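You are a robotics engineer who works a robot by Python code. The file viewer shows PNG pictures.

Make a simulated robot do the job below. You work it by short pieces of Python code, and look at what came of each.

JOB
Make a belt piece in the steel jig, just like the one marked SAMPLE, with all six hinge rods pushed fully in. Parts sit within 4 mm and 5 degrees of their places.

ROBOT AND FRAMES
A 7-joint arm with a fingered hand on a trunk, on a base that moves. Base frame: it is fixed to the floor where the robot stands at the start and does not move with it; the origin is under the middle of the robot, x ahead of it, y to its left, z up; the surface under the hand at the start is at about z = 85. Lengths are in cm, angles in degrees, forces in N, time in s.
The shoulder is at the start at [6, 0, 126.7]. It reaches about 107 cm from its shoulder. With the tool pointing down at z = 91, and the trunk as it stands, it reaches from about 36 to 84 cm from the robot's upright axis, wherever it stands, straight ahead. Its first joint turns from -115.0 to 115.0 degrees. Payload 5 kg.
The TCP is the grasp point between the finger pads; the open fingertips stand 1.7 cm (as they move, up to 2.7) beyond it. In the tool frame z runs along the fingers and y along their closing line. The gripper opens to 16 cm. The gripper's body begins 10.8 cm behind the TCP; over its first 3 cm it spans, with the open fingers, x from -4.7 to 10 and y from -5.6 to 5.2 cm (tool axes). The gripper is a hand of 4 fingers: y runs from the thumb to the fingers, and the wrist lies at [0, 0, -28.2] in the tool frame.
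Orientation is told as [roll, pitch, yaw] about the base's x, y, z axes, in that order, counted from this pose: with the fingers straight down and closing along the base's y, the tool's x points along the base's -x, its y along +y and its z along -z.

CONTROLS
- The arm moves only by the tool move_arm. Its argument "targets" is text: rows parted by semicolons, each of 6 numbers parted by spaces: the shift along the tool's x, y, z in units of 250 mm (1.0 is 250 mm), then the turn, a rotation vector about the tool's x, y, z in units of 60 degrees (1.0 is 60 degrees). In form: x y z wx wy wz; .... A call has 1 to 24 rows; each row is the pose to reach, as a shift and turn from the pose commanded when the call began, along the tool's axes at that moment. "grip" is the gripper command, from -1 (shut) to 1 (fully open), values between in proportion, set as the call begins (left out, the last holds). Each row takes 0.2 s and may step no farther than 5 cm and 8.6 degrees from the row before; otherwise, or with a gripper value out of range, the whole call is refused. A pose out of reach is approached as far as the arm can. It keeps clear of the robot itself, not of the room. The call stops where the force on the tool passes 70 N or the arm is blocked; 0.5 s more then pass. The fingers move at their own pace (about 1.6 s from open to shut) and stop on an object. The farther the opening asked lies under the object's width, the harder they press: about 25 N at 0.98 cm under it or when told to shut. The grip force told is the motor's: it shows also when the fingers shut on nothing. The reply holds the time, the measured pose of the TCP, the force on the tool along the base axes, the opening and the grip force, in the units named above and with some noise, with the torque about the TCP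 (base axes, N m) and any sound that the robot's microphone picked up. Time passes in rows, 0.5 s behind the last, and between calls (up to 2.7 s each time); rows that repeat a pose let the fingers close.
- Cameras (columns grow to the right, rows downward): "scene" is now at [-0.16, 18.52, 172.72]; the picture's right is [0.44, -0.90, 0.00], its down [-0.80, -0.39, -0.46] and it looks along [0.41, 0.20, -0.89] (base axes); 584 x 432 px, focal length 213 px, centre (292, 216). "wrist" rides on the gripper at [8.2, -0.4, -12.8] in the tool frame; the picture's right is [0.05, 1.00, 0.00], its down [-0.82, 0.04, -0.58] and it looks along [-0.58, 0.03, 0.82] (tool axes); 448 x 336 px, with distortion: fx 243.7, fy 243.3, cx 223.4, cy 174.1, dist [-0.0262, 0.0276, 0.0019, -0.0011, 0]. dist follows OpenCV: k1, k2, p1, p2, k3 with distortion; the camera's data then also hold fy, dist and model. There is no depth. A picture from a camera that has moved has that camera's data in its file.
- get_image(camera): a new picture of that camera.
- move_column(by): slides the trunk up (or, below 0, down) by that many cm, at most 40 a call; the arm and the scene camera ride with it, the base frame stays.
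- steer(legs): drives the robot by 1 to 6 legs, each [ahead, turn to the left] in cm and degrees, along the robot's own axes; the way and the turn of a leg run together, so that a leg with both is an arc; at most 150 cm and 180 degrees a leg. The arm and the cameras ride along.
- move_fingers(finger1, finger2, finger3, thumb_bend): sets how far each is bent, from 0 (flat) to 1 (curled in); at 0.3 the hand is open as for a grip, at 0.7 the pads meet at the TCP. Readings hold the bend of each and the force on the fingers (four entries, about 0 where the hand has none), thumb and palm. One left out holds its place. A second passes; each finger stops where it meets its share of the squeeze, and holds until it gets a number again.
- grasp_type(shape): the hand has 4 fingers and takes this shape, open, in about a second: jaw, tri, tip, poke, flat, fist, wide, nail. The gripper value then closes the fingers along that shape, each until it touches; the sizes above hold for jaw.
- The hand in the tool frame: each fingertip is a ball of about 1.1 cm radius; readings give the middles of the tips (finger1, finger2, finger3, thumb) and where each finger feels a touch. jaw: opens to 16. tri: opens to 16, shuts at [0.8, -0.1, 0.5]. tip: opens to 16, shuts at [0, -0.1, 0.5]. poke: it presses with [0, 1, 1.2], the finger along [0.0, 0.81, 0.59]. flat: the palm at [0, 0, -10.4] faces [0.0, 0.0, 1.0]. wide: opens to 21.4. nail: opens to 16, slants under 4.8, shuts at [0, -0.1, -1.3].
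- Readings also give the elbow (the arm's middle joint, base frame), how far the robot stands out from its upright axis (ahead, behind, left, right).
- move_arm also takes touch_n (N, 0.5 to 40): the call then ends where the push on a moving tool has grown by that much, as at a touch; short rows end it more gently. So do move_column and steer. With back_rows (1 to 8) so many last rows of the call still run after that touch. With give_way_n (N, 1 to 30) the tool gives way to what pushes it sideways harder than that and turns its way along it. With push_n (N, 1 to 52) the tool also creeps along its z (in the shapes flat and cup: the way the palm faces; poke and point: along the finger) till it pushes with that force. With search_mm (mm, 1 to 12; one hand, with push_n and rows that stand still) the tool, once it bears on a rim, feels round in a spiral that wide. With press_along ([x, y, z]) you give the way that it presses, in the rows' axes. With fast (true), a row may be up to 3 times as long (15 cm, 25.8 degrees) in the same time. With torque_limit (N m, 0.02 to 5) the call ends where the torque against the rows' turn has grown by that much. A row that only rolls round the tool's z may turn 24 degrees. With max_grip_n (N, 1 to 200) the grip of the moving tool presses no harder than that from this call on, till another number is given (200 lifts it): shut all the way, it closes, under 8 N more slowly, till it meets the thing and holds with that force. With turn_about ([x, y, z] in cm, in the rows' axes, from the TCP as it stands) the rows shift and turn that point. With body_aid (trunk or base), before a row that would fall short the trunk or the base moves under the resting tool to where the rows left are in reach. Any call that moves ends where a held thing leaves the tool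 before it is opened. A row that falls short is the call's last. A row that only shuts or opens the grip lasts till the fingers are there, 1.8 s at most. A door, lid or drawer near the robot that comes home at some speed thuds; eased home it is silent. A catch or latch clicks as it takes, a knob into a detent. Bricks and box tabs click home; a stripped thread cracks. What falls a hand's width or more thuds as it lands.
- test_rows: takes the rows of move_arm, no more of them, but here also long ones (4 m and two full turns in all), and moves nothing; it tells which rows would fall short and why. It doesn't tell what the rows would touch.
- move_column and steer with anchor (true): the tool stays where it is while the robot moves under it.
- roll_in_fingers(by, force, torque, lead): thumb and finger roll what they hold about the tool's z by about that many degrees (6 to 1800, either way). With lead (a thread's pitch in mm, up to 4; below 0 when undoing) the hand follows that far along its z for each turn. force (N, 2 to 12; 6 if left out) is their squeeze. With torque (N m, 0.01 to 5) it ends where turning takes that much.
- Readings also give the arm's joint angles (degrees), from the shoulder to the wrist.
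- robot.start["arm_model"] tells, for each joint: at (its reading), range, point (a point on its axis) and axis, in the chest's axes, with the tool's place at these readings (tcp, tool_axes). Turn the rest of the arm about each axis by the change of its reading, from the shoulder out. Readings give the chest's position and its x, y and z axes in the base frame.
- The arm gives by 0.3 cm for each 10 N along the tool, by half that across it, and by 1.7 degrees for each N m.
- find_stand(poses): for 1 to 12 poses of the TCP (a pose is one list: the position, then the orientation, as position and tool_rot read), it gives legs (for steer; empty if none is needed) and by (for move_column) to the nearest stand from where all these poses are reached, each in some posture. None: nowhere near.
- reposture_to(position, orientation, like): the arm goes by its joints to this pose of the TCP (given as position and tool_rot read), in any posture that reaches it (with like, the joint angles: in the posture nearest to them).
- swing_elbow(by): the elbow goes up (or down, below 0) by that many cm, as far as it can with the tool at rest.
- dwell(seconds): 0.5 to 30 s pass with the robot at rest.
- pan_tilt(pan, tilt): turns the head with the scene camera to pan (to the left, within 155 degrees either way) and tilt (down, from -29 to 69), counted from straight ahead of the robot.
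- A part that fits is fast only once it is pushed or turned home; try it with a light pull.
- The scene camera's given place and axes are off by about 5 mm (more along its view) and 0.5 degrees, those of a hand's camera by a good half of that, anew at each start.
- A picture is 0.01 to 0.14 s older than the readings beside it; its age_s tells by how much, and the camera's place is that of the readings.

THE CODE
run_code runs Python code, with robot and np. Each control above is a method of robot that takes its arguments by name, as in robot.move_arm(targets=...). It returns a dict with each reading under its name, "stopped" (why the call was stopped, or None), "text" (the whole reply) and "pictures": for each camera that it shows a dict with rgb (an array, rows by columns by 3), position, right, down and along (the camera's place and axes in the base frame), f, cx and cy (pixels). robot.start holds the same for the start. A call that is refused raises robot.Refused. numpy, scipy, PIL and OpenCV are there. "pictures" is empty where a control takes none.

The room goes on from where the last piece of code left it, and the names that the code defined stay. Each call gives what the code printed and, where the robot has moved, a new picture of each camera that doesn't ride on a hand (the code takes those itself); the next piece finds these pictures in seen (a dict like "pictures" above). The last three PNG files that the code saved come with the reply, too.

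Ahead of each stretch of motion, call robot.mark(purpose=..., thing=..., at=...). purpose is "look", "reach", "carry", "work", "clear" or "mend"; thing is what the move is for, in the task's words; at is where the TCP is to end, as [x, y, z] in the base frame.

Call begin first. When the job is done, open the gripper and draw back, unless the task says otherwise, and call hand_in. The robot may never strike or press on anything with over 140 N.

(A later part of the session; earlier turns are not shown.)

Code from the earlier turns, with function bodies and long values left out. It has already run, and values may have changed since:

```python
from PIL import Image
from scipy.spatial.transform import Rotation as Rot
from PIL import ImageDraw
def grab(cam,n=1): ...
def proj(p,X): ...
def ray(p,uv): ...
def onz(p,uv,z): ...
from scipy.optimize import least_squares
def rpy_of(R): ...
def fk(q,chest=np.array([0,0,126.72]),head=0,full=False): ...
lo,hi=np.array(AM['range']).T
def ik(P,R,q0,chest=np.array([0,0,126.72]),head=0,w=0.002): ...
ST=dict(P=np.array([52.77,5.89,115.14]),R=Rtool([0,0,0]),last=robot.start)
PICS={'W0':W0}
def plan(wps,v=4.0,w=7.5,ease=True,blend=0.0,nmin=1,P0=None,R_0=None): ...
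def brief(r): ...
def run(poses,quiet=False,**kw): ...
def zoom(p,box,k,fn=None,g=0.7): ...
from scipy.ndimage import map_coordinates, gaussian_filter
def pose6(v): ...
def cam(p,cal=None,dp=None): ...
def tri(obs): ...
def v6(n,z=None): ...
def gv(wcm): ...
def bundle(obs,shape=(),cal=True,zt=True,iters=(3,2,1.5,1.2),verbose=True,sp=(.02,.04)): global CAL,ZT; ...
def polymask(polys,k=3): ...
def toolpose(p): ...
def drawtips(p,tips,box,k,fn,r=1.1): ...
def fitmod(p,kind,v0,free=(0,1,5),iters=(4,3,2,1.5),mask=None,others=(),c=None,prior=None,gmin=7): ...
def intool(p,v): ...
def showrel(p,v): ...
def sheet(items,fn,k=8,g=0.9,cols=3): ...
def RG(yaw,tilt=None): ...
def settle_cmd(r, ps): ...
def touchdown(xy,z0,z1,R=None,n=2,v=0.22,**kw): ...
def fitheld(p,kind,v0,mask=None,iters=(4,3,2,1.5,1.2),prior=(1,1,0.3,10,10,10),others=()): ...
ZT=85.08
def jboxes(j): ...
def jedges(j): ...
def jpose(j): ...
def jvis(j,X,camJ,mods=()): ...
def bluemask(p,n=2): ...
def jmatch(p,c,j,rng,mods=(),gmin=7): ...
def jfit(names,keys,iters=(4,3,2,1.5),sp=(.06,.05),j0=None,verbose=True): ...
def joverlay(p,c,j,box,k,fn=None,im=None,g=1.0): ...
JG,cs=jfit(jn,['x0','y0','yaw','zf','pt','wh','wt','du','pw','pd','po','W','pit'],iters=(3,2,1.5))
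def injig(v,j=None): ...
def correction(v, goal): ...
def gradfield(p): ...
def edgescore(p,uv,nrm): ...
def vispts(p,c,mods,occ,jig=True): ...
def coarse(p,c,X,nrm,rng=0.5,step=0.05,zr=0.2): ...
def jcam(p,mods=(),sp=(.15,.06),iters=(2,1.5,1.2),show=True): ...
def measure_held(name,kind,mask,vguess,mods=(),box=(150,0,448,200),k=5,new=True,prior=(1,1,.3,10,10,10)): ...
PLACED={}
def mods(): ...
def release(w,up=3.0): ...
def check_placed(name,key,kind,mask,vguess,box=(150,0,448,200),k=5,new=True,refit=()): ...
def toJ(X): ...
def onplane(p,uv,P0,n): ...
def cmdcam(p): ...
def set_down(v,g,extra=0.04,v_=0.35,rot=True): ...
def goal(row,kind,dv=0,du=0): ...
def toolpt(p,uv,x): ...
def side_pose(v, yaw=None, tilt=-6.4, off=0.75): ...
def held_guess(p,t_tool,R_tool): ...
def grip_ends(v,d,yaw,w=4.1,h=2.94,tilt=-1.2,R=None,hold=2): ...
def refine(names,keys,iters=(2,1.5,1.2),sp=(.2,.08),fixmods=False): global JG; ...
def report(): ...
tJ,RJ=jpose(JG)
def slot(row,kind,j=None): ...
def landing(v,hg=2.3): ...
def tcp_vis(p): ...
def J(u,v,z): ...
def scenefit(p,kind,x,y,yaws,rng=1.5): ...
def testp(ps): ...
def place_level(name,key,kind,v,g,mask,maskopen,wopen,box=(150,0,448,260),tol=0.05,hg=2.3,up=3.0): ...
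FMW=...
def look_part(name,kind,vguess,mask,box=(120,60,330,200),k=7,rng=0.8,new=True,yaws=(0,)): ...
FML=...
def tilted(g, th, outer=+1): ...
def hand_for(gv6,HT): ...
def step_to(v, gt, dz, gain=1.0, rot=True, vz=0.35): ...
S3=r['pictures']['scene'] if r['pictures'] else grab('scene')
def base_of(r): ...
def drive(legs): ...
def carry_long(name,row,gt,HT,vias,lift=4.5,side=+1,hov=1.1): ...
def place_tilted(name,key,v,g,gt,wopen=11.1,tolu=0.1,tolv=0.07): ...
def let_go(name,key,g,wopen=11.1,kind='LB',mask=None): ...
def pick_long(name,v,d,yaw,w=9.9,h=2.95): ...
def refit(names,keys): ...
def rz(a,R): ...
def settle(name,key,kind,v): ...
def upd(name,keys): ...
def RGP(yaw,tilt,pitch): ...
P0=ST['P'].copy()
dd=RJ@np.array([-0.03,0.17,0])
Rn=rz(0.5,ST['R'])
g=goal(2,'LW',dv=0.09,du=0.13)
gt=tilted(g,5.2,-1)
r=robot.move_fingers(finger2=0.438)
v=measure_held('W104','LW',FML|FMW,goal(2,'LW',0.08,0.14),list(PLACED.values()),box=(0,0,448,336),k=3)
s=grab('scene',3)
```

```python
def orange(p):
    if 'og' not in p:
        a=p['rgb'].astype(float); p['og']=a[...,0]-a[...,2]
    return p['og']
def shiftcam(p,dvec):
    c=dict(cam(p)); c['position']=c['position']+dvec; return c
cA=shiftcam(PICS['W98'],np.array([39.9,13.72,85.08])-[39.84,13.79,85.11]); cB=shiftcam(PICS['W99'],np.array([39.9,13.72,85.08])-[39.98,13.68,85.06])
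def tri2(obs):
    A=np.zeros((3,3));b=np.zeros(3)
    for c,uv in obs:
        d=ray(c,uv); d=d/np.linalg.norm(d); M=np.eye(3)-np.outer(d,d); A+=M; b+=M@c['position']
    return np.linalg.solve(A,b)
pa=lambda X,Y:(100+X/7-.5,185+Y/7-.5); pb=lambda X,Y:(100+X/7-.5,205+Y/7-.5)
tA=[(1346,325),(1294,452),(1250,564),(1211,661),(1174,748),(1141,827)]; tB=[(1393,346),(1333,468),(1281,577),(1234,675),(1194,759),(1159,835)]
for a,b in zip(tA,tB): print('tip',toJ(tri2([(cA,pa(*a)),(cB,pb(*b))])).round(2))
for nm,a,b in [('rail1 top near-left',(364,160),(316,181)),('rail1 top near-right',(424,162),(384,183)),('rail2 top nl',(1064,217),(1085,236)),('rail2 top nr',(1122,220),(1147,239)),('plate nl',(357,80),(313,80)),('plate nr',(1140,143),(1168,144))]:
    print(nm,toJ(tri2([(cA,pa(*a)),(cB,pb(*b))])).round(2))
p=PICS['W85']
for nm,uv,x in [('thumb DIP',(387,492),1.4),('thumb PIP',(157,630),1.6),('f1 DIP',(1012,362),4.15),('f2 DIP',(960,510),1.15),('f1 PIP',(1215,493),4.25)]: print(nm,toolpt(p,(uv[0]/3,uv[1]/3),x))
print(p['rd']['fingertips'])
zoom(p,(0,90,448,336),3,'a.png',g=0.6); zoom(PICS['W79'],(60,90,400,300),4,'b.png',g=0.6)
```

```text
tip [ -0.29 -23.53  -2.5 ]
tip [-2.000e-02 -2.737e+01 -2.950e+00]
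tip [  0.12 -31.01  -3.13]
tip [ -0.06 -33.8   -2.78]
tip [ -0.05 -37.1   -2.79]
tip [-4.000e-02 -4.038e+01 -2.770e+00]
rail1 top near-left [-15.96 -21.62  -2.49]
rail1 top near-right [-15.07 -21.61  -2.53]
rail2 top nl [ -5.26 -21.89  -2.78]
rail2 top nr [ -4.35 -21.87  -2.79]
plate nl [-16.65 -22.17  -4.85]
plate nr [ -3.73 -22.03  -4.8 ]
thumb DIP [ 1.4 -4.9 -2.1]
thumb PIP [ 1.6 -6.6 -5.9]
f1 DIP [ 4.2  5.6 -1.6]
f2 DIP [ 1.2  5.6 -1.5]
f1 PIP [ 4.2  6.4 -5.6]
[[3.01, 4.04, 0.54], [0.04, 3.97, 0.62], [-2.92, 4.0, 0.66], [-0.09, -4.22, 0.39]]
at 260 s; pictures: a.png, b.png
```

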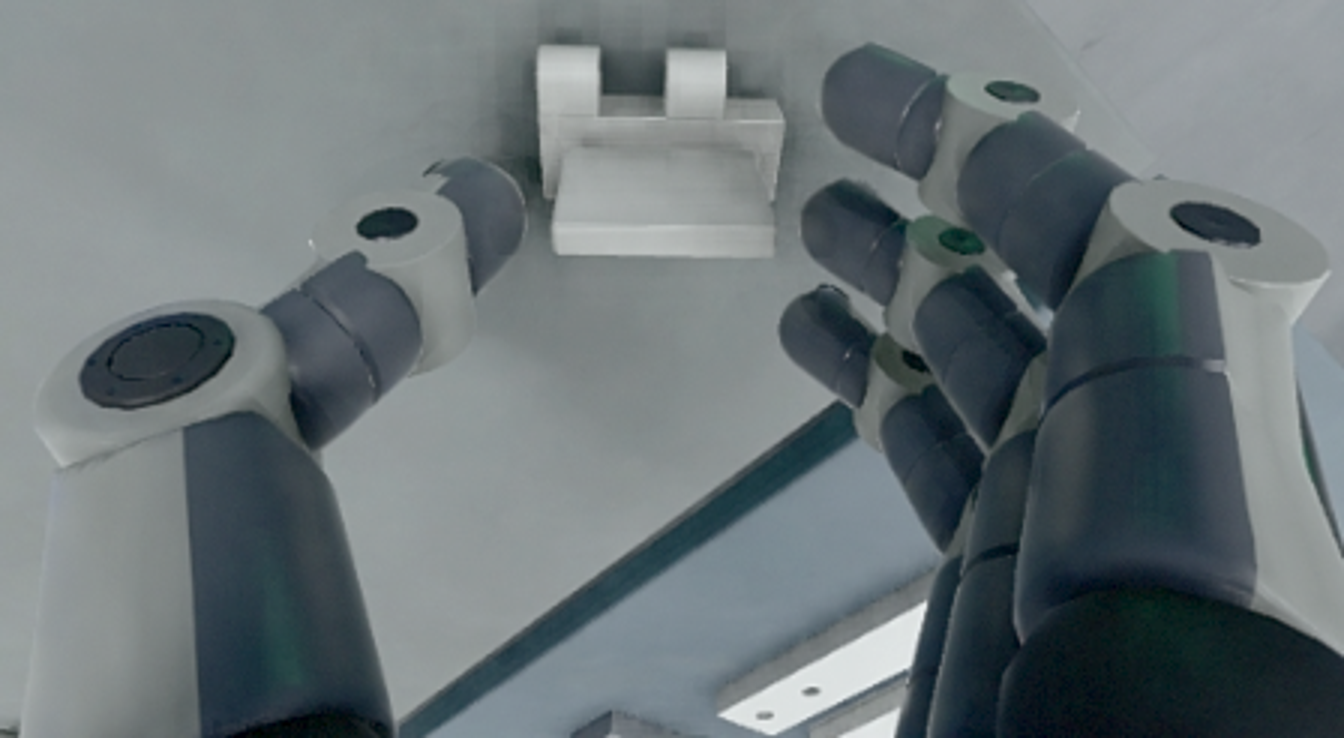

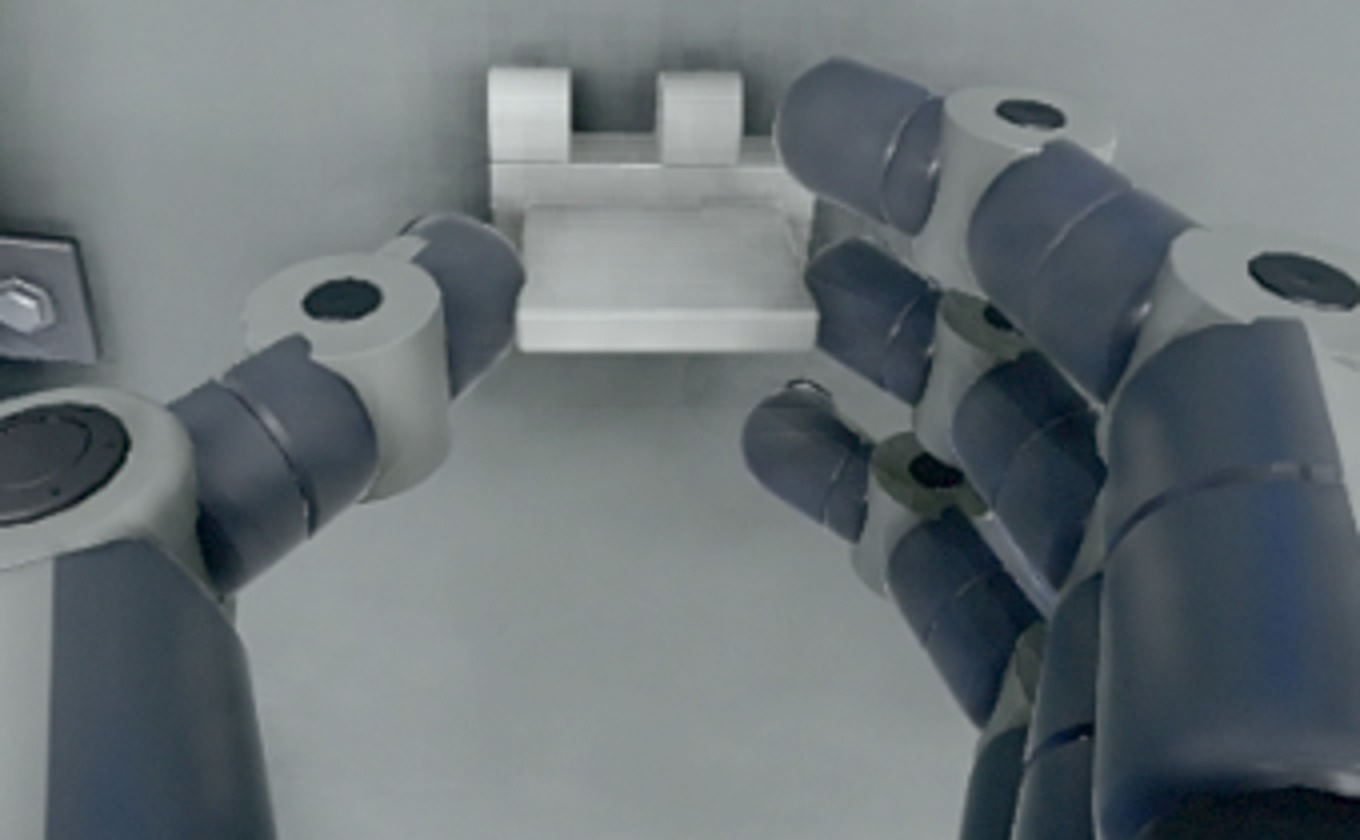

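```python
RS=dict(L=19.6,lh=2.0,rh=0.62,rs=0.28,lc=0.9,rt=0.07)
def rodaxis(q):
    y,pt=np.radians(q[3:5]); return np.asarray(q[:3],float),np.array([np.cos(y)*np.cos(pt),np.sin(y)*np.cos(pt),np.sin(pt)])
def rodpts(c,q,s):
    # silhouette points, outward 3D normals and the place along the rod
    B,a=rodaxis(q); C=c['position']; n=np.cross(a,B-C); n/=np.linalg.norm(n); m=np.cross(a,n)
    if m@(C-B)<0: m=-m
    P=[];N=[];S=[]
    def side(ss,rr):
        for sg in (1,-1):
            for x,r_ in zip(ss,rr): P.append(B+a*x+sg*r_*n); N.append(sg*n); S.append(x)
    side(np.linspace(0.25,s['lh']-0.25,6),[s['rh']]*6)
    side(np.linspace(s['lh']+0.9,s['L']-s['lc']-0.1,36),[s['rs']]*36)
    u=np.array([0.25,0.5]); side(s['L']-s['lc']*(1-u),s['rs']+(s['rt']-s['rs'])*u)
    for x,out in ((0,-1),(s['lh'],1)):
        facing=out*(a@(C-B-a*x))>0; k=-1 if facing else 1
        for th in np.radians([-50,-35,-15,0,15,35,50] if out<0 else [-60,-45,45,60]):
            w=k*m*np.cos(th)+n*np.sin(th); P.append(B+a*x+s['rh']*w); S.append(x if out<0 else x+0.0)
            N.append(a*out*np.cos(th)+n*np.sin(th)*0.5)
    P.append(B+a*s['L']); N.append(a); S.append(s['L'])
    return np.array(P),np.array(N),np.array(S)
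def rodmatch(p,c,q,s,rng,mask=None,smax=99,smin=-1):
    P,N,S=rodpts(c,q,s); uv=proj(c,P); nr=proj(c,P+0.02*N)-uv
    # image normal: perpendicular to the projected axis for the side points
    B,a=rodaxis(q); ta=proj(c,P+0.02*a)-uv; ta/=np.linalg.norm(ta,axis=1)[:,None]; side=np.abs(N@a)<1e-6
    pe=np.c_[-ta[:,1],ta[:,0]]; pe*=np.sign(np.sum(pe*nr,1))[:,None]; nr=np.where(side[:,None],pe,nr/np.linalg.norm(nr,axis=1)[:,None])
    og=orange(p); t=np.arange(-rng-1.5,rng+1.51,0.25); idx=[];pt=[]
    for i in range(len(P)):
        if not(3<uv[i,0]<444 and 3<uv[i,1]<332) or S[i]>smax or S[i]<smin: continue
        if mask is not None and mask[int(round(uv[i,1])),int(round(uv[i,0]))]: continue
        xy=uv[i]+t[:,None]*nr[i]; f=map_coordinates(og,[xy[:,1],xy[:,0]],order=1,mode='nearest'); gq=(f[:-4]-f[4:]); tt=t[2:-2]
        gq=np.where(np.abs(tt)<=rng+0.3,gq,0); k=int(np.argmax(gq))
        if gq[k]<14 or f[max(k-2,0)]<25: continue
        lo,hi=max(k-4,0),min(k+5,len(tt)); w=np.clip((f[:-4]-f[4:])[lo:hi]-0.5*gq[k],0,None); idx.append(i); pt.append(uv[i]+nr[i]*(w@tt[lo:hi])/w.sum())
    idx=np.array(idx,int); return idx,np.array(pt).reshape(-1,2),nr[idx]
def rodres(c,q,s,m): return np.sum((proj(c,rodpts(c,q,s)[0][m[0]])-m[1])*m[2],1)
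def rodoverlay(p,c,qs,box,k,fn,im=None,g=0.8):
    im=im or zoom(p,box,k,None,g); d=ImageDraw.Draw(im)
    for q in qs:
        for u in proj(c,rodpts(c,q,RS)[0]):
            A,B=(u[0]+.5-box[0])*k,(u[1]+.5-box[1])*k; d.ellipse([A-1.5,B-1.5,A+1.5,B+1.5],fill=(0,255,255))
    if fn: im.save(fn)
    return im
# joint fit: six rods on one level, two pictures
zr=-2.6; hB=[(55,260),(92,398),(122,517),(147,621),(170,711),(191,794)]
Q=[]
for b,h in zip(tB,hB):
    T=onz(cB,pb(*b),JG['zf']+zr); H=onz(cB,pb(*h),JG['zf']+zr); Q.append([H[0],H[1],np.degrees(np.arctan2(*(T-H)[1::-1]))]); print(toJ(T).round(2),toJ(H).round(2),np.linalg.norm(T-H).round(2))
keys=list(RS)[:5]; x=np.r_[np.ravel(Q),JG['zf']+zr,[RS[k] for k in keys]]
def unr(x): return [np.r_[x[3*i:3*i+2],x[18],x[3*i+2],0] for i in range(6)],{**RS,**dict(zip(keys,x[19:]))}
for rng in (3,2,1.5,1.2):
    qs,s=unr(x); ms=[[rodmatch(PICS[n],c,q,s,rng) for q in qs] for n,c in (('W98',cA),('W99',cB))]
    def f(x):
        qs,s=unr(x); r=np.concatenate([rodres(c,q,s,m) for c,mm in zip((cA,cB),ms) for q,m in zip(qs,mm)])/0.4
        return np.sign(r)*np.sqrt(np.log1p(r*r))
    x=least_squares(f,x,max_nfev=8).x
qs,s=unr(x); print({k:round(float(s[k]),2) for k in s}); 
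for q in qs: print(toJ(q[:3]).round(2),round(q[3]-JG['yaw'],2))
RS0=dict(RS); RS=s; rodoverlay(PICS['W99'],cB,qs,(100,205,310,335),7,'a.png'); RODS=qs
```

```text
[ -0.21 -23.64  -2.6 ] [-19.82 -23.87  -2.6 ] 19.61
[ -0.23 -26.84  -2.6 ] [-19.77 -27.16  -2.6 ] 19.54
[ -0.21 -30.11  -2.6 ] [-19.74 -30.43  -2.6 ] 19.53
[ -0.2  -33.46  -2.6 ] [-19.74 -33.71  -2.6 ] 19.54
[ -0.19 -36.7   -2.6 ] [-19.72 -36.92  -2.6 ] 19.53
[ -0.15 -39.98  -2.6 ] [-19.69 -40.26  -2.6 ] 19.54
{'L': 19.52, 'lh': 1.7, 'rh': 0.53, 'rs': 0.22, 'lc': -4.46, 'rt': 0.07}
[-19.73 -23.95  -2.71] 0.26
[-19.72 -27.27  -2.71] 0.31
[-19.73 -30.58  -2.71] 0.33
[-19.73 -33.9   -2.71] 0.39
[-19.72 -37.19  -2.71] 0.37
[-19.73 -40.56  -2.71] 0.55
at 260 s; pictures: a.png
```

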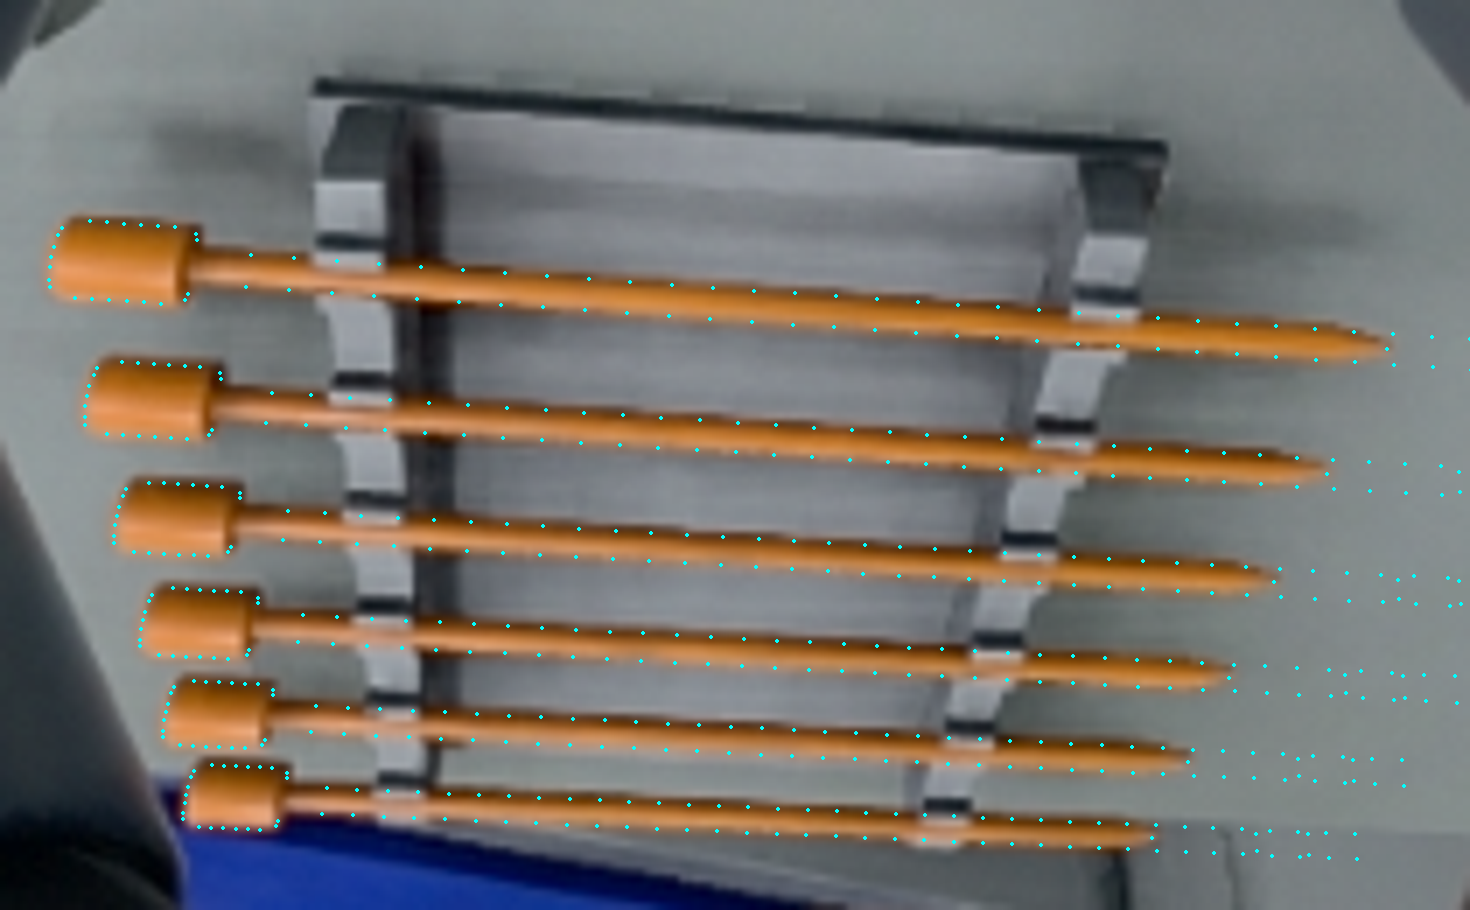

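```python
RS=dict(L=19.6,lh=1.75,rh=0.55,rs=0.24,lc=0.9,rt=0.07)
print(robot.start['arm_model'])
yj=JG['yaw']
poses=[]
for P,R in [(J(-12.7,-40.6,-2.0),RG(yj,-25)),(J(-12.7,-24,-2.0),RG(yj,-25)),(J(-20.8,-13.5,1.3),RG(yj+90,-25)),(J(-1.8,-13.5,1.3),RG(yj+90,-25)),(J(-1.8,-2,1.3),RG(yj+90,-25)),(J(-20.8,-2,1.3),RG(yj+90,-25))]:
    poses.append(list(map(float,np.r_[P,rpy_of(R)])))
print(np.round(poses,1))
print(robot.find_stand(poses=poses)['text'])
```

```text
{'at': [-35.71, 16.06, -32.62, 112.36, -6.74, 63.81, -109.35], 'range': [[-112.0, 112.0], [-18.0, 155.0], [-147.0, 147.0], [2.0, 147.0], [-164.0, 164.0], [-164.0, 164.0], [-172.0, 172.0]], 'point': [[5.99, -0.01, -9.99], [5.99, -0.01, 0.01], [8.6, 1.86, 11.16], [18.53, 6.37, 36.26], [31.04, 6.64, 32.12], [52.78, 5.86, 16.59], [52.79, 5.86, 9.59]], 'axis': [[0.0, 0.0001, -1.0], [-0.5837, 0.812, 0.0001], [0.2246, 0.1614, 0.961], [-0.071, 0.9863, -0.149], [0.8134, -0.0292, -0.581], [0.2871, 0.817, -0.5], [0.0001, 0.0001, -1.0]], 'slides': [False, False, False, False, False, False, False], 'tcp': [52.79, 5.87, -11.58], 'tool_axes': [[-1.0, 0.0001, -0.0001], [0.0001, 1.0, 0.0001], [0.0001, 0.0001, -1.0]]}
[[ 43.  -15.3  88.1  25.    0.   11.7]
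 [ 39.6   1.   88.1  25.    0.   11.7]
 [ 29.5   9.6  91.4  25.    0.  101.7]
 [ 48.1  13.5  91.4  25.    0.  101.7]
 [ 45.8  24.8  91.4  25.    0.  101.7]
 [ 27.2  20.9  91.4  25.    0.  101.7]]
legs: [[0.0, -76.0], [30.92, 0.0], [0.0, 76.0]]
by: 0.0
at 260 s; pictures: scene
```

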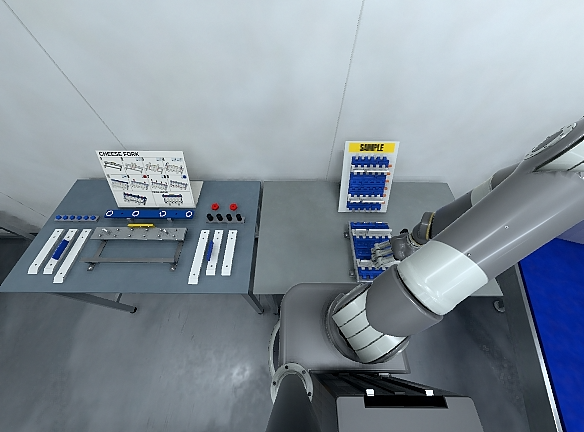

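```python
def track(path,q0,chest,head):
    # follow a pose path with least joint motion
    q=np.array(q0,float); out=[]
    for P,R in path:
        def f(x):
            p,r=fk(x,chest,head); return np.r_[p-P,Rot.from_matrix(r@R.T).as_rotvec()*30,0.004*(x-q),0.001*x[2]]
        s=least_squares(f,np.clip(q,lo+1,hi-1),bounds=(lo,hi)); q=s.x; out.append((q.copy(),np.linalg.norm(s.fun[:6])))
    return out
def sim(bx,by,hd,cz,roll=25,pit=0,rods=((5,0),(3,2),(0,5))):
    ch=np.array([bx,by,cz]); print('stand',bx,by,hd,cz,'jig',toJ([bx,by,0])[:2].round(1))
    for i,k in rods:
        Rp=RGP(yj,-roll,pit); Ri=RGP(yj+90,-roll,pit); u=-20.8+3.8*k
        key=[(J(-12.9,-24-3.3*i,-2),Rp),(J(-12.9,-24-3.3*i,3),Rp),(J(u,-13.5,1.3),Ri),(J(u,-2,1.3),Ri)]
        q,e=ik(*key[0],np.array([0,45,0,110,0,30,-90.]),ch,hd); print('  pick',q.round(0),round(e,2))
        for a,b in zip(key[:-1],key[1:]):
            ps=plan([b],v=5,w=10,ease=False,P0=a[0],R_0=a[1]); o=track(ps,q,ch,hd); q=o[-1][0]
            if b is not key[1]: print('      ',q.round(0),round(max(e for _,e in o),2))
sim(0,0,0,134.7); sim(0,0,0,126.7); sim(-3,8,11.7,130)
```

```text
stand 0 0 0 134.7 jig [-51.7 -17. ]
  pick [  38.   59.    4.  109.   15.   39. -170.] 0.0
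       [  -9.   51.   10.  128.  -20.   31. -170.] 0.0
       [ -21.   53.   15.  123.  -15.   33. -161.] 0.0
  pick [  33.   58.    5.  116.   24.   31. -171.] 0.0
       [  -5.   54.   14.  116.  -27.   43. -172.] 0.0
       [ -16.   56.   17.  111.  -23.   45. -164.] 0.0
  pick [  28.   57.   11.  125.   40.   19. -172.] 0.01
       [   4.   65.   27.   94.  -47.   64. -172.] 0.0
       [  -7.   67.   29.   90.  -43.   65. -165.] 0.0
stand 0 0 0 126.7 jig [-51.7 -17. ]
  pick [  37.   48.    3.  114.   12.   46. -170.] 0.0
       [  -2.   39.   18.  133.  -25.   41. -170.] 0.0
       [ -15.   42.   22.  128.  -19.   42. -160.] 0.0
  pick [  31.   46.    3.  122.   21.   39. -169.] 0.0
       [   2.   44.   22.  120.  -32.   52. -172.] 0.0
       [ -10.   47.   25.  115.  -27.   53. -163.] 0.0
  pick [  21.   43.    5.  131.   39.   30. -172.] 0.0
       [  10.   57.   36.   98.  -51.   73. -172.] 0.0
       [  -2.   59.   36.   94.  -47.   73. -164.] 0.0
stand -3 8 11.7 130 jig [-53.   -8.5]
  pick [  54.   58.    2.   96.    4.   55. -172.] 0.0
       [  27.   46.   20.  129.  -43.   43. -170.] 0.0
       [  14.   47.   25.  129.  -37.   41. -158.] 0.0
  pick [  49.   54.    2.  106.   10.   47. -170.] 0.0
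       [  31.   52.   28.  116.  -49.   56. -172.] 0.0
       [  19.   53.   31.  116.  -44.   54. -161.] 0.0
  pick [  42.   51.    4.  118.   23.   36. -170.] 0.0
       [  45.   76.   58.   95.  -88.   93. -172.] 0.14
       [  34.   78.   59.   94.  -84.   90. -161.] 0.0
at 260 s; pictures: none, as the robot has not moved
```

```python
L_=ST['last']; print(fk(np.array(L_['joint angles']),np.array(L_['chest position']),11.7)[0],L_['position'])
def ik0(P,R,ch,hd,q3=0):
    l2=lo.copy();h2=hi.copy(); l2[6]=-260
    def f(x):
        p,r=fk(x,ch,hd); return np.r_[p-P,Rot.from_matrix(r@R.T).as_rotvec()*30,0.1*(x[2]-q3)]
    s=least_squares(f,np.array([10,50,0,110,0,35,-140.]),bounds=(l2,h2)); return s.x.round(0),round(np.linalg.norm(s.fun[:6]),1)
ch=np.array([0,0,130.])
for roll in (0,12,25):
    for pit in (-20,0,20):
        Rp=RGP(yj,-roll,pit); Ri=RGP(yj+90,-roll,pit)
        print(roll,pit,'pick6',*ik0(J(-12.9,-40.5,-2),Rp,ch,0),'pick1',*ik0(J(-12.9,-24,-2),Rp,ch,0),'\n      ins near',*ik0(J(-20.8,-13.5,1.3),Ri,ch,0),'ins far',*ik0(J(-1.8,-13.5,1.3),Ri,ch,0))
```

```text
[27.60806237 29.60961865 96.27309588] [27.46, 29.76, 96.21]
0 -20 pick6 [  16.   52.   -0.  111.  -27.   42. -114.] 0.0 pick1 [  -4.   49.   -0.  120.  -14.   35. -102.] 0.0 
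      ins near [-41.  40.   0. 145. -76.  21. -84.] 0.0 ins far [ -30.   46.   -0.  116.  -49.   35. -134.] 0.0
0 0 pick6 [  22.   45.   -0.  127.   -2.   10. -127.] 0.0 pick1 [ -2.  43.  -0. 137.  -2.   0. -98.] 0.0 
      ins near [ -22.   37.   -0.  147.   -2.   -2. -166.] 1.7 ins far [ -18.   42.    0.  121.   -5.   20. -179.] 0.0
0 20 pick6 [ 32.  46.   0. 137. -32. -26. -89.] 0.0 pick1 [  2.  47.  -0. 147.   1. -39. -86.] 1.0 
      ins near [  20.   41.   20.  147.   60.    7. -260.] 1.8 ins far [  -5.   45.    0.  120.   42.   31. -241.] 0.0
12 -20 pick6 [  21.   54.   -0.  106.  -15.   50. -137.] 0.0 pick1 [   3.   50.   -0.  118.   -0.   40. -127.] 0.0 
      ins near [ -37.   41.    0.  137.  -40.   29. -132.] 0.0 ins far [ -28.   50.    0.  106.  -37.   50. -159.] 0.0
12 0 pick6 [  29.   48.   -0.  120.   19.   25. -161.] 0.0 pick1 [   8.   45.    0.  134.   61.   15. -177.] 0.0 
      ins near [ -20.   38.    0.  142.    5.   15. -183.] 0.0 ins far [ -17.   47.    0.  110.   -9.   41. -187.] 0.0
12 20 pick6 [  38.   48.    0.  131.   90.   27. -241.] 0.0 pick1 [ 14.  48.   0. 146. -27. -38. -69.] 0.0 
      ins near [  -2.   41.    0.  141.   48.   25. -249.] 0.0 ins far [  -6.   49.    0.  110.   18.   46. -222.] 0.0
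25 -20 pick6 [  27.   59.   -0.   98.  -10.   64. -156.] 0.0 pick1 [  10.   54.    0.  114.    8.   50. -149.] 0.0 
      ins near [ -33.   46.    0.  127.  -28.   44. -159.] 0.0 ins far [ -26.   57.    0.   94.  -35.   69. -177.] 0.0
25 0 pick6 [  34.   53.   -0.  112.   17.   44. -174.] 0.0 pick1 [  17.   49.    0.  129.   49.   31. -182.] 0.0 
      ins near [ -19.   43.    0.  131.   -3.   36. -188.] 0.0 ins far [ -16.   54.    0.   97.  -15.   63. -194.] 0.0
25 20 pick6 [  44.   52.    0.  122.   57.   39. -216.] 0.0 pick1 [  24.   51.    0.  140.  101.   40. -246.] 0.0 
      ins near [  -4.   45.    0.  131.   20.   40. -223.] 0.0 ins far [  -7.   56.    0.   98.    4.   65. -215.] 0.0
at 260 s; pictures: none, as the robot has not moved
```

```python
print([(k,np.round(p['position'],1).tolist(),np.round(p['along'],2).tolist()) for k,p in PICS.items() if 'dist' not in p])
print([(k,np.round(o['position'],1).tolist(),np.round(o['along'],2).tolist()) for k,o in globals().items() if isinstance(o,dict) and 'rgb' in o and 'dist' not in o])
s0=robot.start['pictures']['scene']
zoom(s0,(292,60,584,432),3,'a.png',g=0.8)
Image.fromarray(S3['rgb']).resize((584*2,432*2),Image.BICUBIC).save('b.png')
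```

```text
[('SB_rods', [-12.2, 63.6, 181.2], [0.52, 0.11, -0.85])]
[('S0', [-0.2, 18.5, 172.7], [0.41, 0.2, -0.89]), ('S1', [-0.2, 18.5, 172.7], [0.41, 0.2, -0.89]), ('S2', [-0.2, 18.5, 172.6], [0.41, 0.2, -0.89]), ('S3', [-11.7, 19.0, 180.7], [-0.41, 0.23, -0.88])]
at 260 s; pictures: a.png, b.png
```

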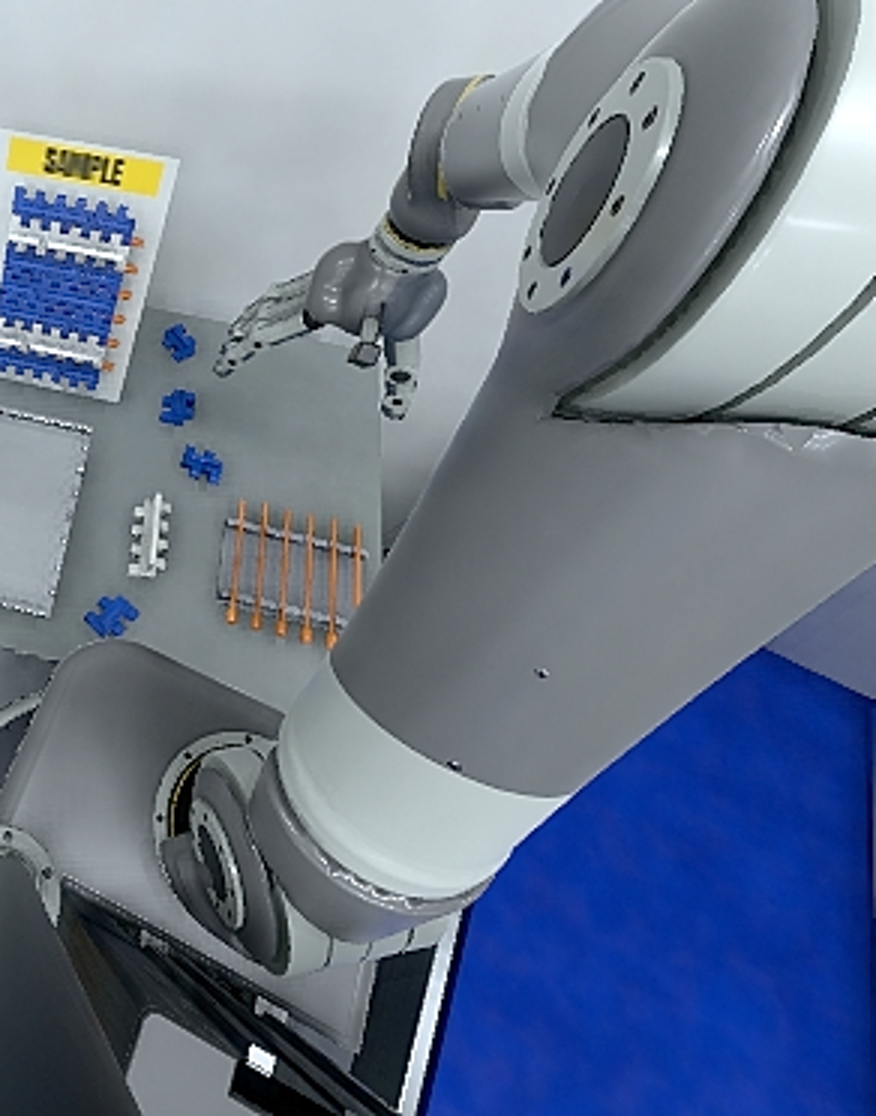

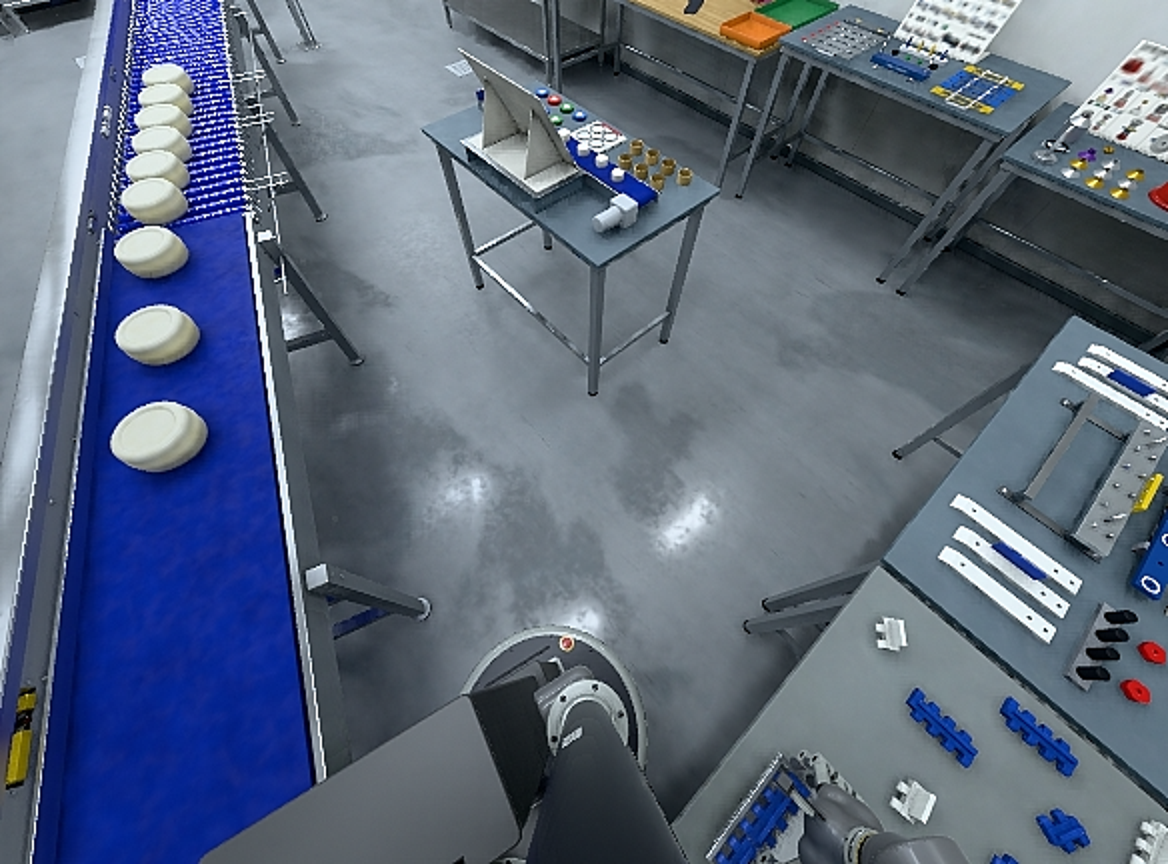

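```python
sB=PICS['SB_rods']
F=onz(sB,(997/2,612/2),2); print('foot',F.round(1),toJ(F).round(1))
for z in (60,70,80,90,100): print(z,'bracket',onz(sB,(1000/2,503/2),z).round(1),'rail far',onz(sB,(1018/2,458/2),z).round(1),'rail near',onz(sB,(1115/2,860/2),z).round(1),'hood',onz(sB,(966/2,472/2),z).round(1),onz(sB,(952/2,402/2),z).round(1))
for uv in [(893,366),(1005,590)]: X=onz(sB,(uv[0]/2,uv[1]/2),ZT); print('table edge',X.round(1),toJ(X).round(1))
F=onz(S3,(422/2,608/2),2); print('foot2',F.round(1))
for z in (60,70,80,90): print(z,onz(S3,(318/2,575/2),z).round(1),'rail',onz(S3,(320/2,770/2),z).round(1),onz(S3,(250/2,215/2),z).round(1), 'S0 rail',onz(s0,(292+468/3,60+910/3),z).round(1),onz(s0,(292+420/3,60+1110/3),z).round(1))
zoom(PICS['W98'],(90,280,340,336),5,'a.png',g=0.6); zoom(sB,(430,120,584,432),4,'b.png',g=0.7)
```

```text
foot [ 48.4 -89.5   2. ] [ -22.4 -114.4  -88.1]
60 bracket [ 62.4 -50.1  60. ] rail far [ 80.4 -60.5  60. ] rail near [-18.  -49.4  60. ] hood [ 71.6 -42.7  60. ] [100.  -45.1  60. ]
70 bracket [ 56.3 -40.7  70. ] rail far [ 72.8 -50.3  70. ] rail near [-17.5 -40.1  70. ] hood [ 64.7 -33.9  70. ] [ 90.8 -36.1  70. ]
80 bracket [ 50.1 -31.3  80. ] rail far [ 65.1 -40.   80. ] rail near [-17.  -30.8  80. ] hood [ 57.8 -25.2  80. ] [ 81.5 -27.1  80. ]
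90 bracket [ 43.9 -21.9  90. ] rail far [ 57.5 -29.8  90. ] rail near [-16.6 -21.5  90. ] hood [ 50.9 -16.4  90. ] [ 72.2 -18.2  90. ]
100 bracket [ 37.8 -12.6 100. ] rail far [ 49.8 -19.5 100. ] rail near [-16.1 -12.1 100. ] hood [ 43.9  -7.6 100. ] [ 63.   -9.2 100. ]
table edge [87.3 -8.8 85.1] [ 32.  -43.2  -5. ]
table edge [ 25.4 -21.5  85.1] [-31.1 -43.2  -5. ]
foot2 [-58.2 -27.1   2. ]
60 [-65.3 -33.8  60. ] rail [-22.2 -43.9  60. ] [-234.5  -22.    60. ] S0 rail [ 16.4 -49.7  60. ] [ -9. -47.  60.]
70 [-60.9 -29.4  70. ] rail [-21.4 -38.6  70. ] [-216.1  -18.6   70. ] S0 rail [ 15.  -43.6  70. ] [ -8.2 -41.2  70. ]
80 [-56.4 -25.   80. ] rail [-20.5 -33.4  80. ] [-197.6  -15.2   80. ] S0 rail [ 13.5 -37.6  80. ] [ -7.5 -35.4  80. ]
90 [-52.  -20.7  90. ] rail [-19.6 -28.2  90. ] [-179.2  -11.8   90. ] S0 rail [ 12.  -31.5  90. ] [ -6.7 -29.6  90. ]
at 260 s; pictures: a.png, b.png
```

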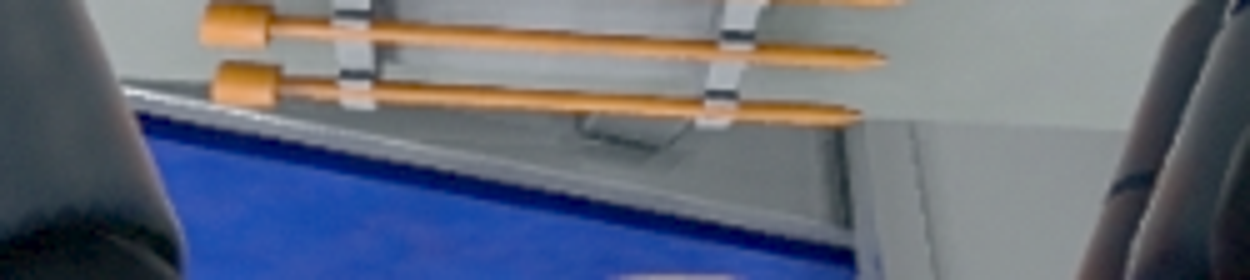

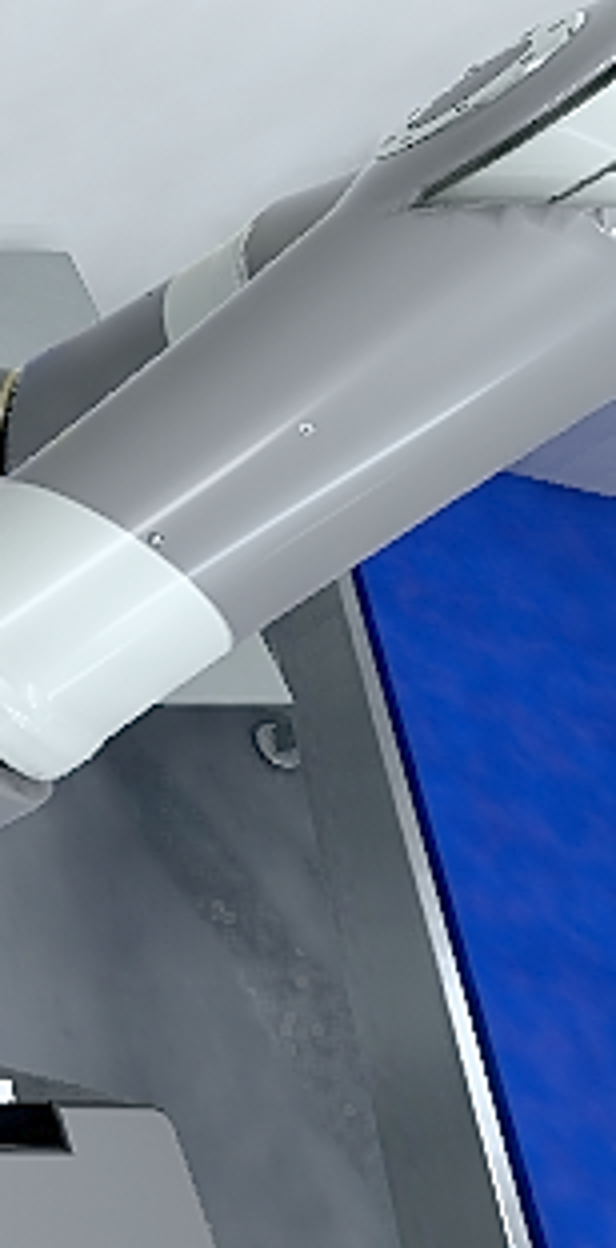

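```python
for (su,sv,hd,cz) in [(-60,-16,5,134.7),(-60,-16,11.7,134.7),(-56,-16,5,134.7),(-62,-12,11.7,134.7)]:
    b=J(su,sv,0); ch=np.array([b[0],b[1],cz]); print('stand',su,sv,hd,ch.round(1))
    for pit,rp,ri in [(-10,22,0),(-10,22,10)]:
        Rp=RGP(yj,-rp,pit); Ri=RGP(yj+90,-ri,pit)
        print(' ',pit,rp,ri,'pick6',*ik0(J(-12.9,-40.5,-2),Rp,ch,hd),'pick1',*ik0(J(-12.9,-24,-2),Rp,ch,hd))
        print('      near',*ik0(J(-20.8,-13.5,1.3),Ri,ch,hd),*ik0(J(-20.8,-2,1.3),Ri,ch,hd),'far',*ik0(J(-1.8,-13.5,1.3),Ri,ch,hd),*ik0(J(-1.8,-2,1.3),Ri,ch,hd))
```

```text
stand -60 -16 5 [ -8.3  -0.7 134.7]
  -10 22 0 pick6 [  30.   65.   -0.   89.    0.   56. -156.] 0.0 pick1 [  14.   60.    0.  105.   18.   42. -150.] 0.0
      near [-20.  47.  -0. 134. -83.  11. -89.] 0.0 [ -37.   48.    0.  127.  -45.   15. -113.] 0.0 far [ -15.   55.    0.  102.  -31.   30. -158.] 0.0 [ -27.   57.    0.   96.  -28.   37. -153.] 0.0
  -10 22 10 pick6 [  30.   65.   -0.   89.    0.   56. -156.] 0.0 pick1 [  14.   60.    0.  105.   18.   42. -150.] 0.0
      near [ -19.   48.    0.  127.  -30.   21. -150.] 0.0 [ -34.   50.    0.  120.  -18.   28. -150.] 0.0 far [ -15.   59.    0.   92.  -26.   48. -174.] 0.0 [ -26.   61.    0.   86.  -23.   53. -169.] 0.0
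stand -60 -16 11.7 [ -8.3  -0.7 134.7]
  -10 22 0 pick6 [  37.   65.   -0.   88.   -1.   57. -156.] 0.0 pick1 [  22.   60.   -0.  105.   17.   42. -150.] 0.0
      near [-13.  47.  -0. 135. -86.  11. -87.] 0.0 [ -30.   47.   -0.  128.  -46.   15. -112.] 0.0 far [  -8.   55.    0.  102.  -31.   30. -159.] 0.0 [ -20.   57.    0.   97.  -28.   36. -153.] 0.0
  -10 22 10 pick6 [  37.   65.   -0.   88.   -1.   57. -156.] 0.0 pick1 [  22.   60.   -0.  105.   17.   42. -150.] 0.0
      near [ -11.   48.    0.  127.  -31.   21. -149.] 0.0 [ -26.   50.    0.  121.  -18.   27. -150.] 0.0 far [  -7.   59.    0.   92.  -26.   47. -175.] 0.0 [ -18.   61.    0.   87.  -23.   53. -169.] 0.0
stand -56 -16 5 [-4.400e+00  1.000e-01  1.347e+02]
  -10 22 0 pick6 [  32.   63.   -0.   96.    1.   52. -157.] 0.0 pick1 [  16.   58.    0.  112.   21.   37. -154.] 0.0
      near [ -22.   46.   -0.  140. -113.   12.  -57.] 0.0 [-40.  47.   0. 133. -57.  12. -96.] 0.0 far [ -16.   52.   -0.  110.  -34.   25. -151.] 0.0 [ -29.   54.    0.  104.  -29.   32. -147.] 0.0
  -10 22 10 pick6 [  32.   63.   -0.   96.    1.   52. -157.] 0.0 pick1 [  16.   58.    0.  112.   21.   37. -154.] 0.0
      near [ -20.   47.    0.  133.  -36.   16. -139.] 0.0 [ -37.   48.    0.  126.  -17.   23. -146.] 0.0 far [ -15.   56.    0.  100.  -25.   42. -170.] 0.0 [ -27.   58.    0.   94.  -22.   47. -165.] 0.0
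stand -62 -12 11.7 [-11.1   2.8 134.7]
  -10 22 0 pick6 [  39.   69.   -0.   79.   -5.   64. -158.] 0.0 pick1 [  25.   62.   -0.   98.   11.   48. -150.] 0.0
      near [ -5.  47.  -0. 132. -83.  12. -97.] 0.0 [ -23.   47.   -0.  128.  -51.   14. -113.] 0.0 far [  -4.   56.    0.   99.  -30.   31. -164.] 0.0 [ -15.   57.    0.   95.  -28.   36. -157.] 0.0
  -10 22 10 pick6 [  39.   69.   -0.   79.   -5.   64. -158.] 0.0 pick1 [  25.   62.   -0.   98.   11.   48. -150.] 0.0
      near [  -5.   49.   -0.  125.  -34.   23. -154.] 0.0 [ -20.   50.    0.  120.  -22.   27. -153.] 0.0 far [  -3.   60.    0.   89.  -27.   49. -179.] 0.0 [ -14.   62.    0.   85.  -24.   53. -173.] 0.0
at 260 s; pictures: none, as the robot has not moved
```

```python
c_=[(k,p['rd']['gripper_width'],p['rd']['fingertips'][1],p['rd']['fingertips'][3]) for k,p in PICS.items() if 'rd' in p and p['rd']['gripper_width']<3]
for x_ in c_: print(x_)
k0=min(c_,key=lambda t:abs(t[1]-0.7))[0]; zoom(PICS[k0],(100,70,380,280),5,'a.png',g=0.55); print(k0)
```

```text
('W3', 1.95, [0.05, 2.02, 0.66], [-0.02, -2.28, 0.45])
('W4', 1.92, [0.05, 2.02, 0.66], [-0.02, -2.28, 0.45])
('W5', 2.41, [0.01, 1.9, 0.63], [0.0, -2.6, 0.29])
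('W6', 1.91, [-0.03, 1.99, 0.61], [-0.02, -2.17, 0.39])
('W7', 0.26, [0.05, 1.19, 0.59], [-0.04, -1.28, 0.33])
('W8', 0.01, [-0.04, 1.03, 0.59], [0.02, -0.79, 0.15])
('W9', 1.43, [0.06, 1.78, 0.54], [0.01, -2.04, 0.39])
('W10', 0.72, [-0.01, 1.43, 0.65], [0.04, -1.21, 0.19])
('W11', 0.86, [0.0, 1.51, 0.58], [0.04, -1.21, 0.19])
('W12', 0.75, [0.0, 1.51, 0.58], [0.04, -1.21, 0.19])
('W13', 0.7, [0.0, 1.51, 0.58], [0.04, -1.21, 0.19])
('W14', 0.7, [0.0, 1.51, 0.58], [0.04, -1.21, 0.19])
('W15', 0.41, [-0.04, 1.26, 0.43], [0.05, -1.14, 0.37])
('W27', 1.57, [0.02, 1.74, 0.58], [-0.03, -2.12, 0.35])
('W28', 1.57, [0.02, 1.74, 0.58], [-0.03, -2.12, 0.35])
('W29', 2.78, [-0.03, 1.56, 0.81], [0.04, -1.22, 0.49])
W13
at 260 s; pictures: a.png
```

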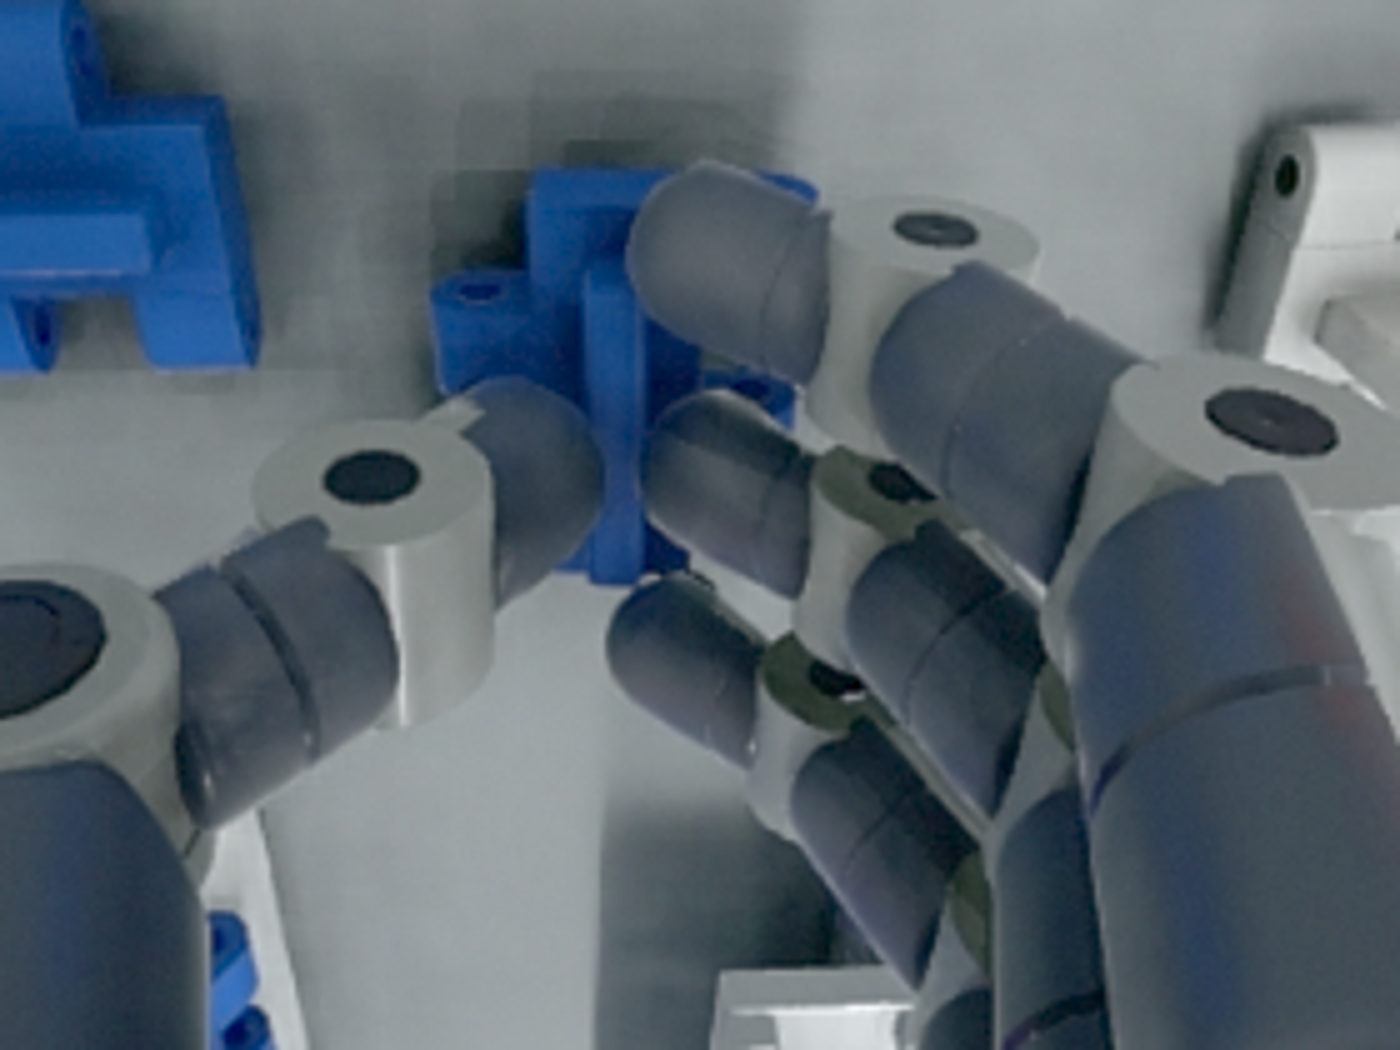

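```python
p=PICS['W13']; g5=lambda X,Y:(100+X/5-.5,70+Y/5-.5)
for nm,uv,x in [('thumb DIP',(372,476),1.4),('f1 DIP',(935,229),4.15),('f2 DIP',(903,482),1.15),('f1 PIP',(1272,422),4.25),('thumb ball',(520,470),0),('f2 ball',(712,465),0),('f1 ball',(715,245),3)]: print(nm,toolpt(p,g5(*uv),x))
print(p['rd']['fingertips'])
def legs_end(b,h,legs):
    b=np.array(b[:2],float); out=[]
    for d,t in legs:
        for i in range(20):
            h+=t/40; b+=d/20*np.array([np.cos(np.radians(h)),np.sin(np.radians(h))]); h+=t/40
        out.append((toJ([*b,0])[:2].round(1).tolist(),round(h,1)))
    return out
b0,h0=base_of(ST['last']); print(toJ(b0),h0)
for legs in ([[-14,80],[-40,0],[0,-85]],[[-19,90],[-30,0],[8,-95]],[[-20,90],[-39,0],[7,-95]],[[-22,90],[-39,0],[9,-95]]): print(legs,legs_end(b0,h0,legs))
```

```text
thumb DIP [ 1.4 -2.5 -2. ]
f1 DIP [ 4.2  3.1 -1.3]
f2 DIP [ 1.2  3.3 -1.3]
f1 PIP [ 4.2  4.8 -5. ]
thumb ball [ 0.  -1.1  0.4]
f2 ball [0.  1.4 0.7]
f1 ball [3.  1.1 0.8]
[[3.02, 1.23, 0.58], [0.0, 1.51, 0.58], [-3.0, 1.18, 0.54], [0.04, -1.21, 0.19]]
[-51.80464304  32.25847105 -90.05157285] 11.7
[[-14, 80], [-40, 0], [0, -85]] [([-61.7, 24.0], 91.7), ([-68.6, -15.4], 91.7), ([-68.6, -15.4], 6.7)]
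[[-19, 90], [-30, 0], [8, -95]] [([-63.9, 20.2], 101.7), ([-63.9, -9.8], 101.7), ([-58.6, -5.0], 6.7)]
[[-20, 90], [-39, 0], [7, -95]] [([-64.5, 19.5], 101.7), ([-64.5, -19.5], 101.7), ([-59.9, -15.3], 6.7)]
[[-22, 90], [-39, 0], [9, -95]] [([-65.8, 18.2], 101.7), ([-65.8, -20.8], 101.7), ([-59.9, -15.3], 6.7)]
at 260 s; pictures: none, as the robot has not moved
```

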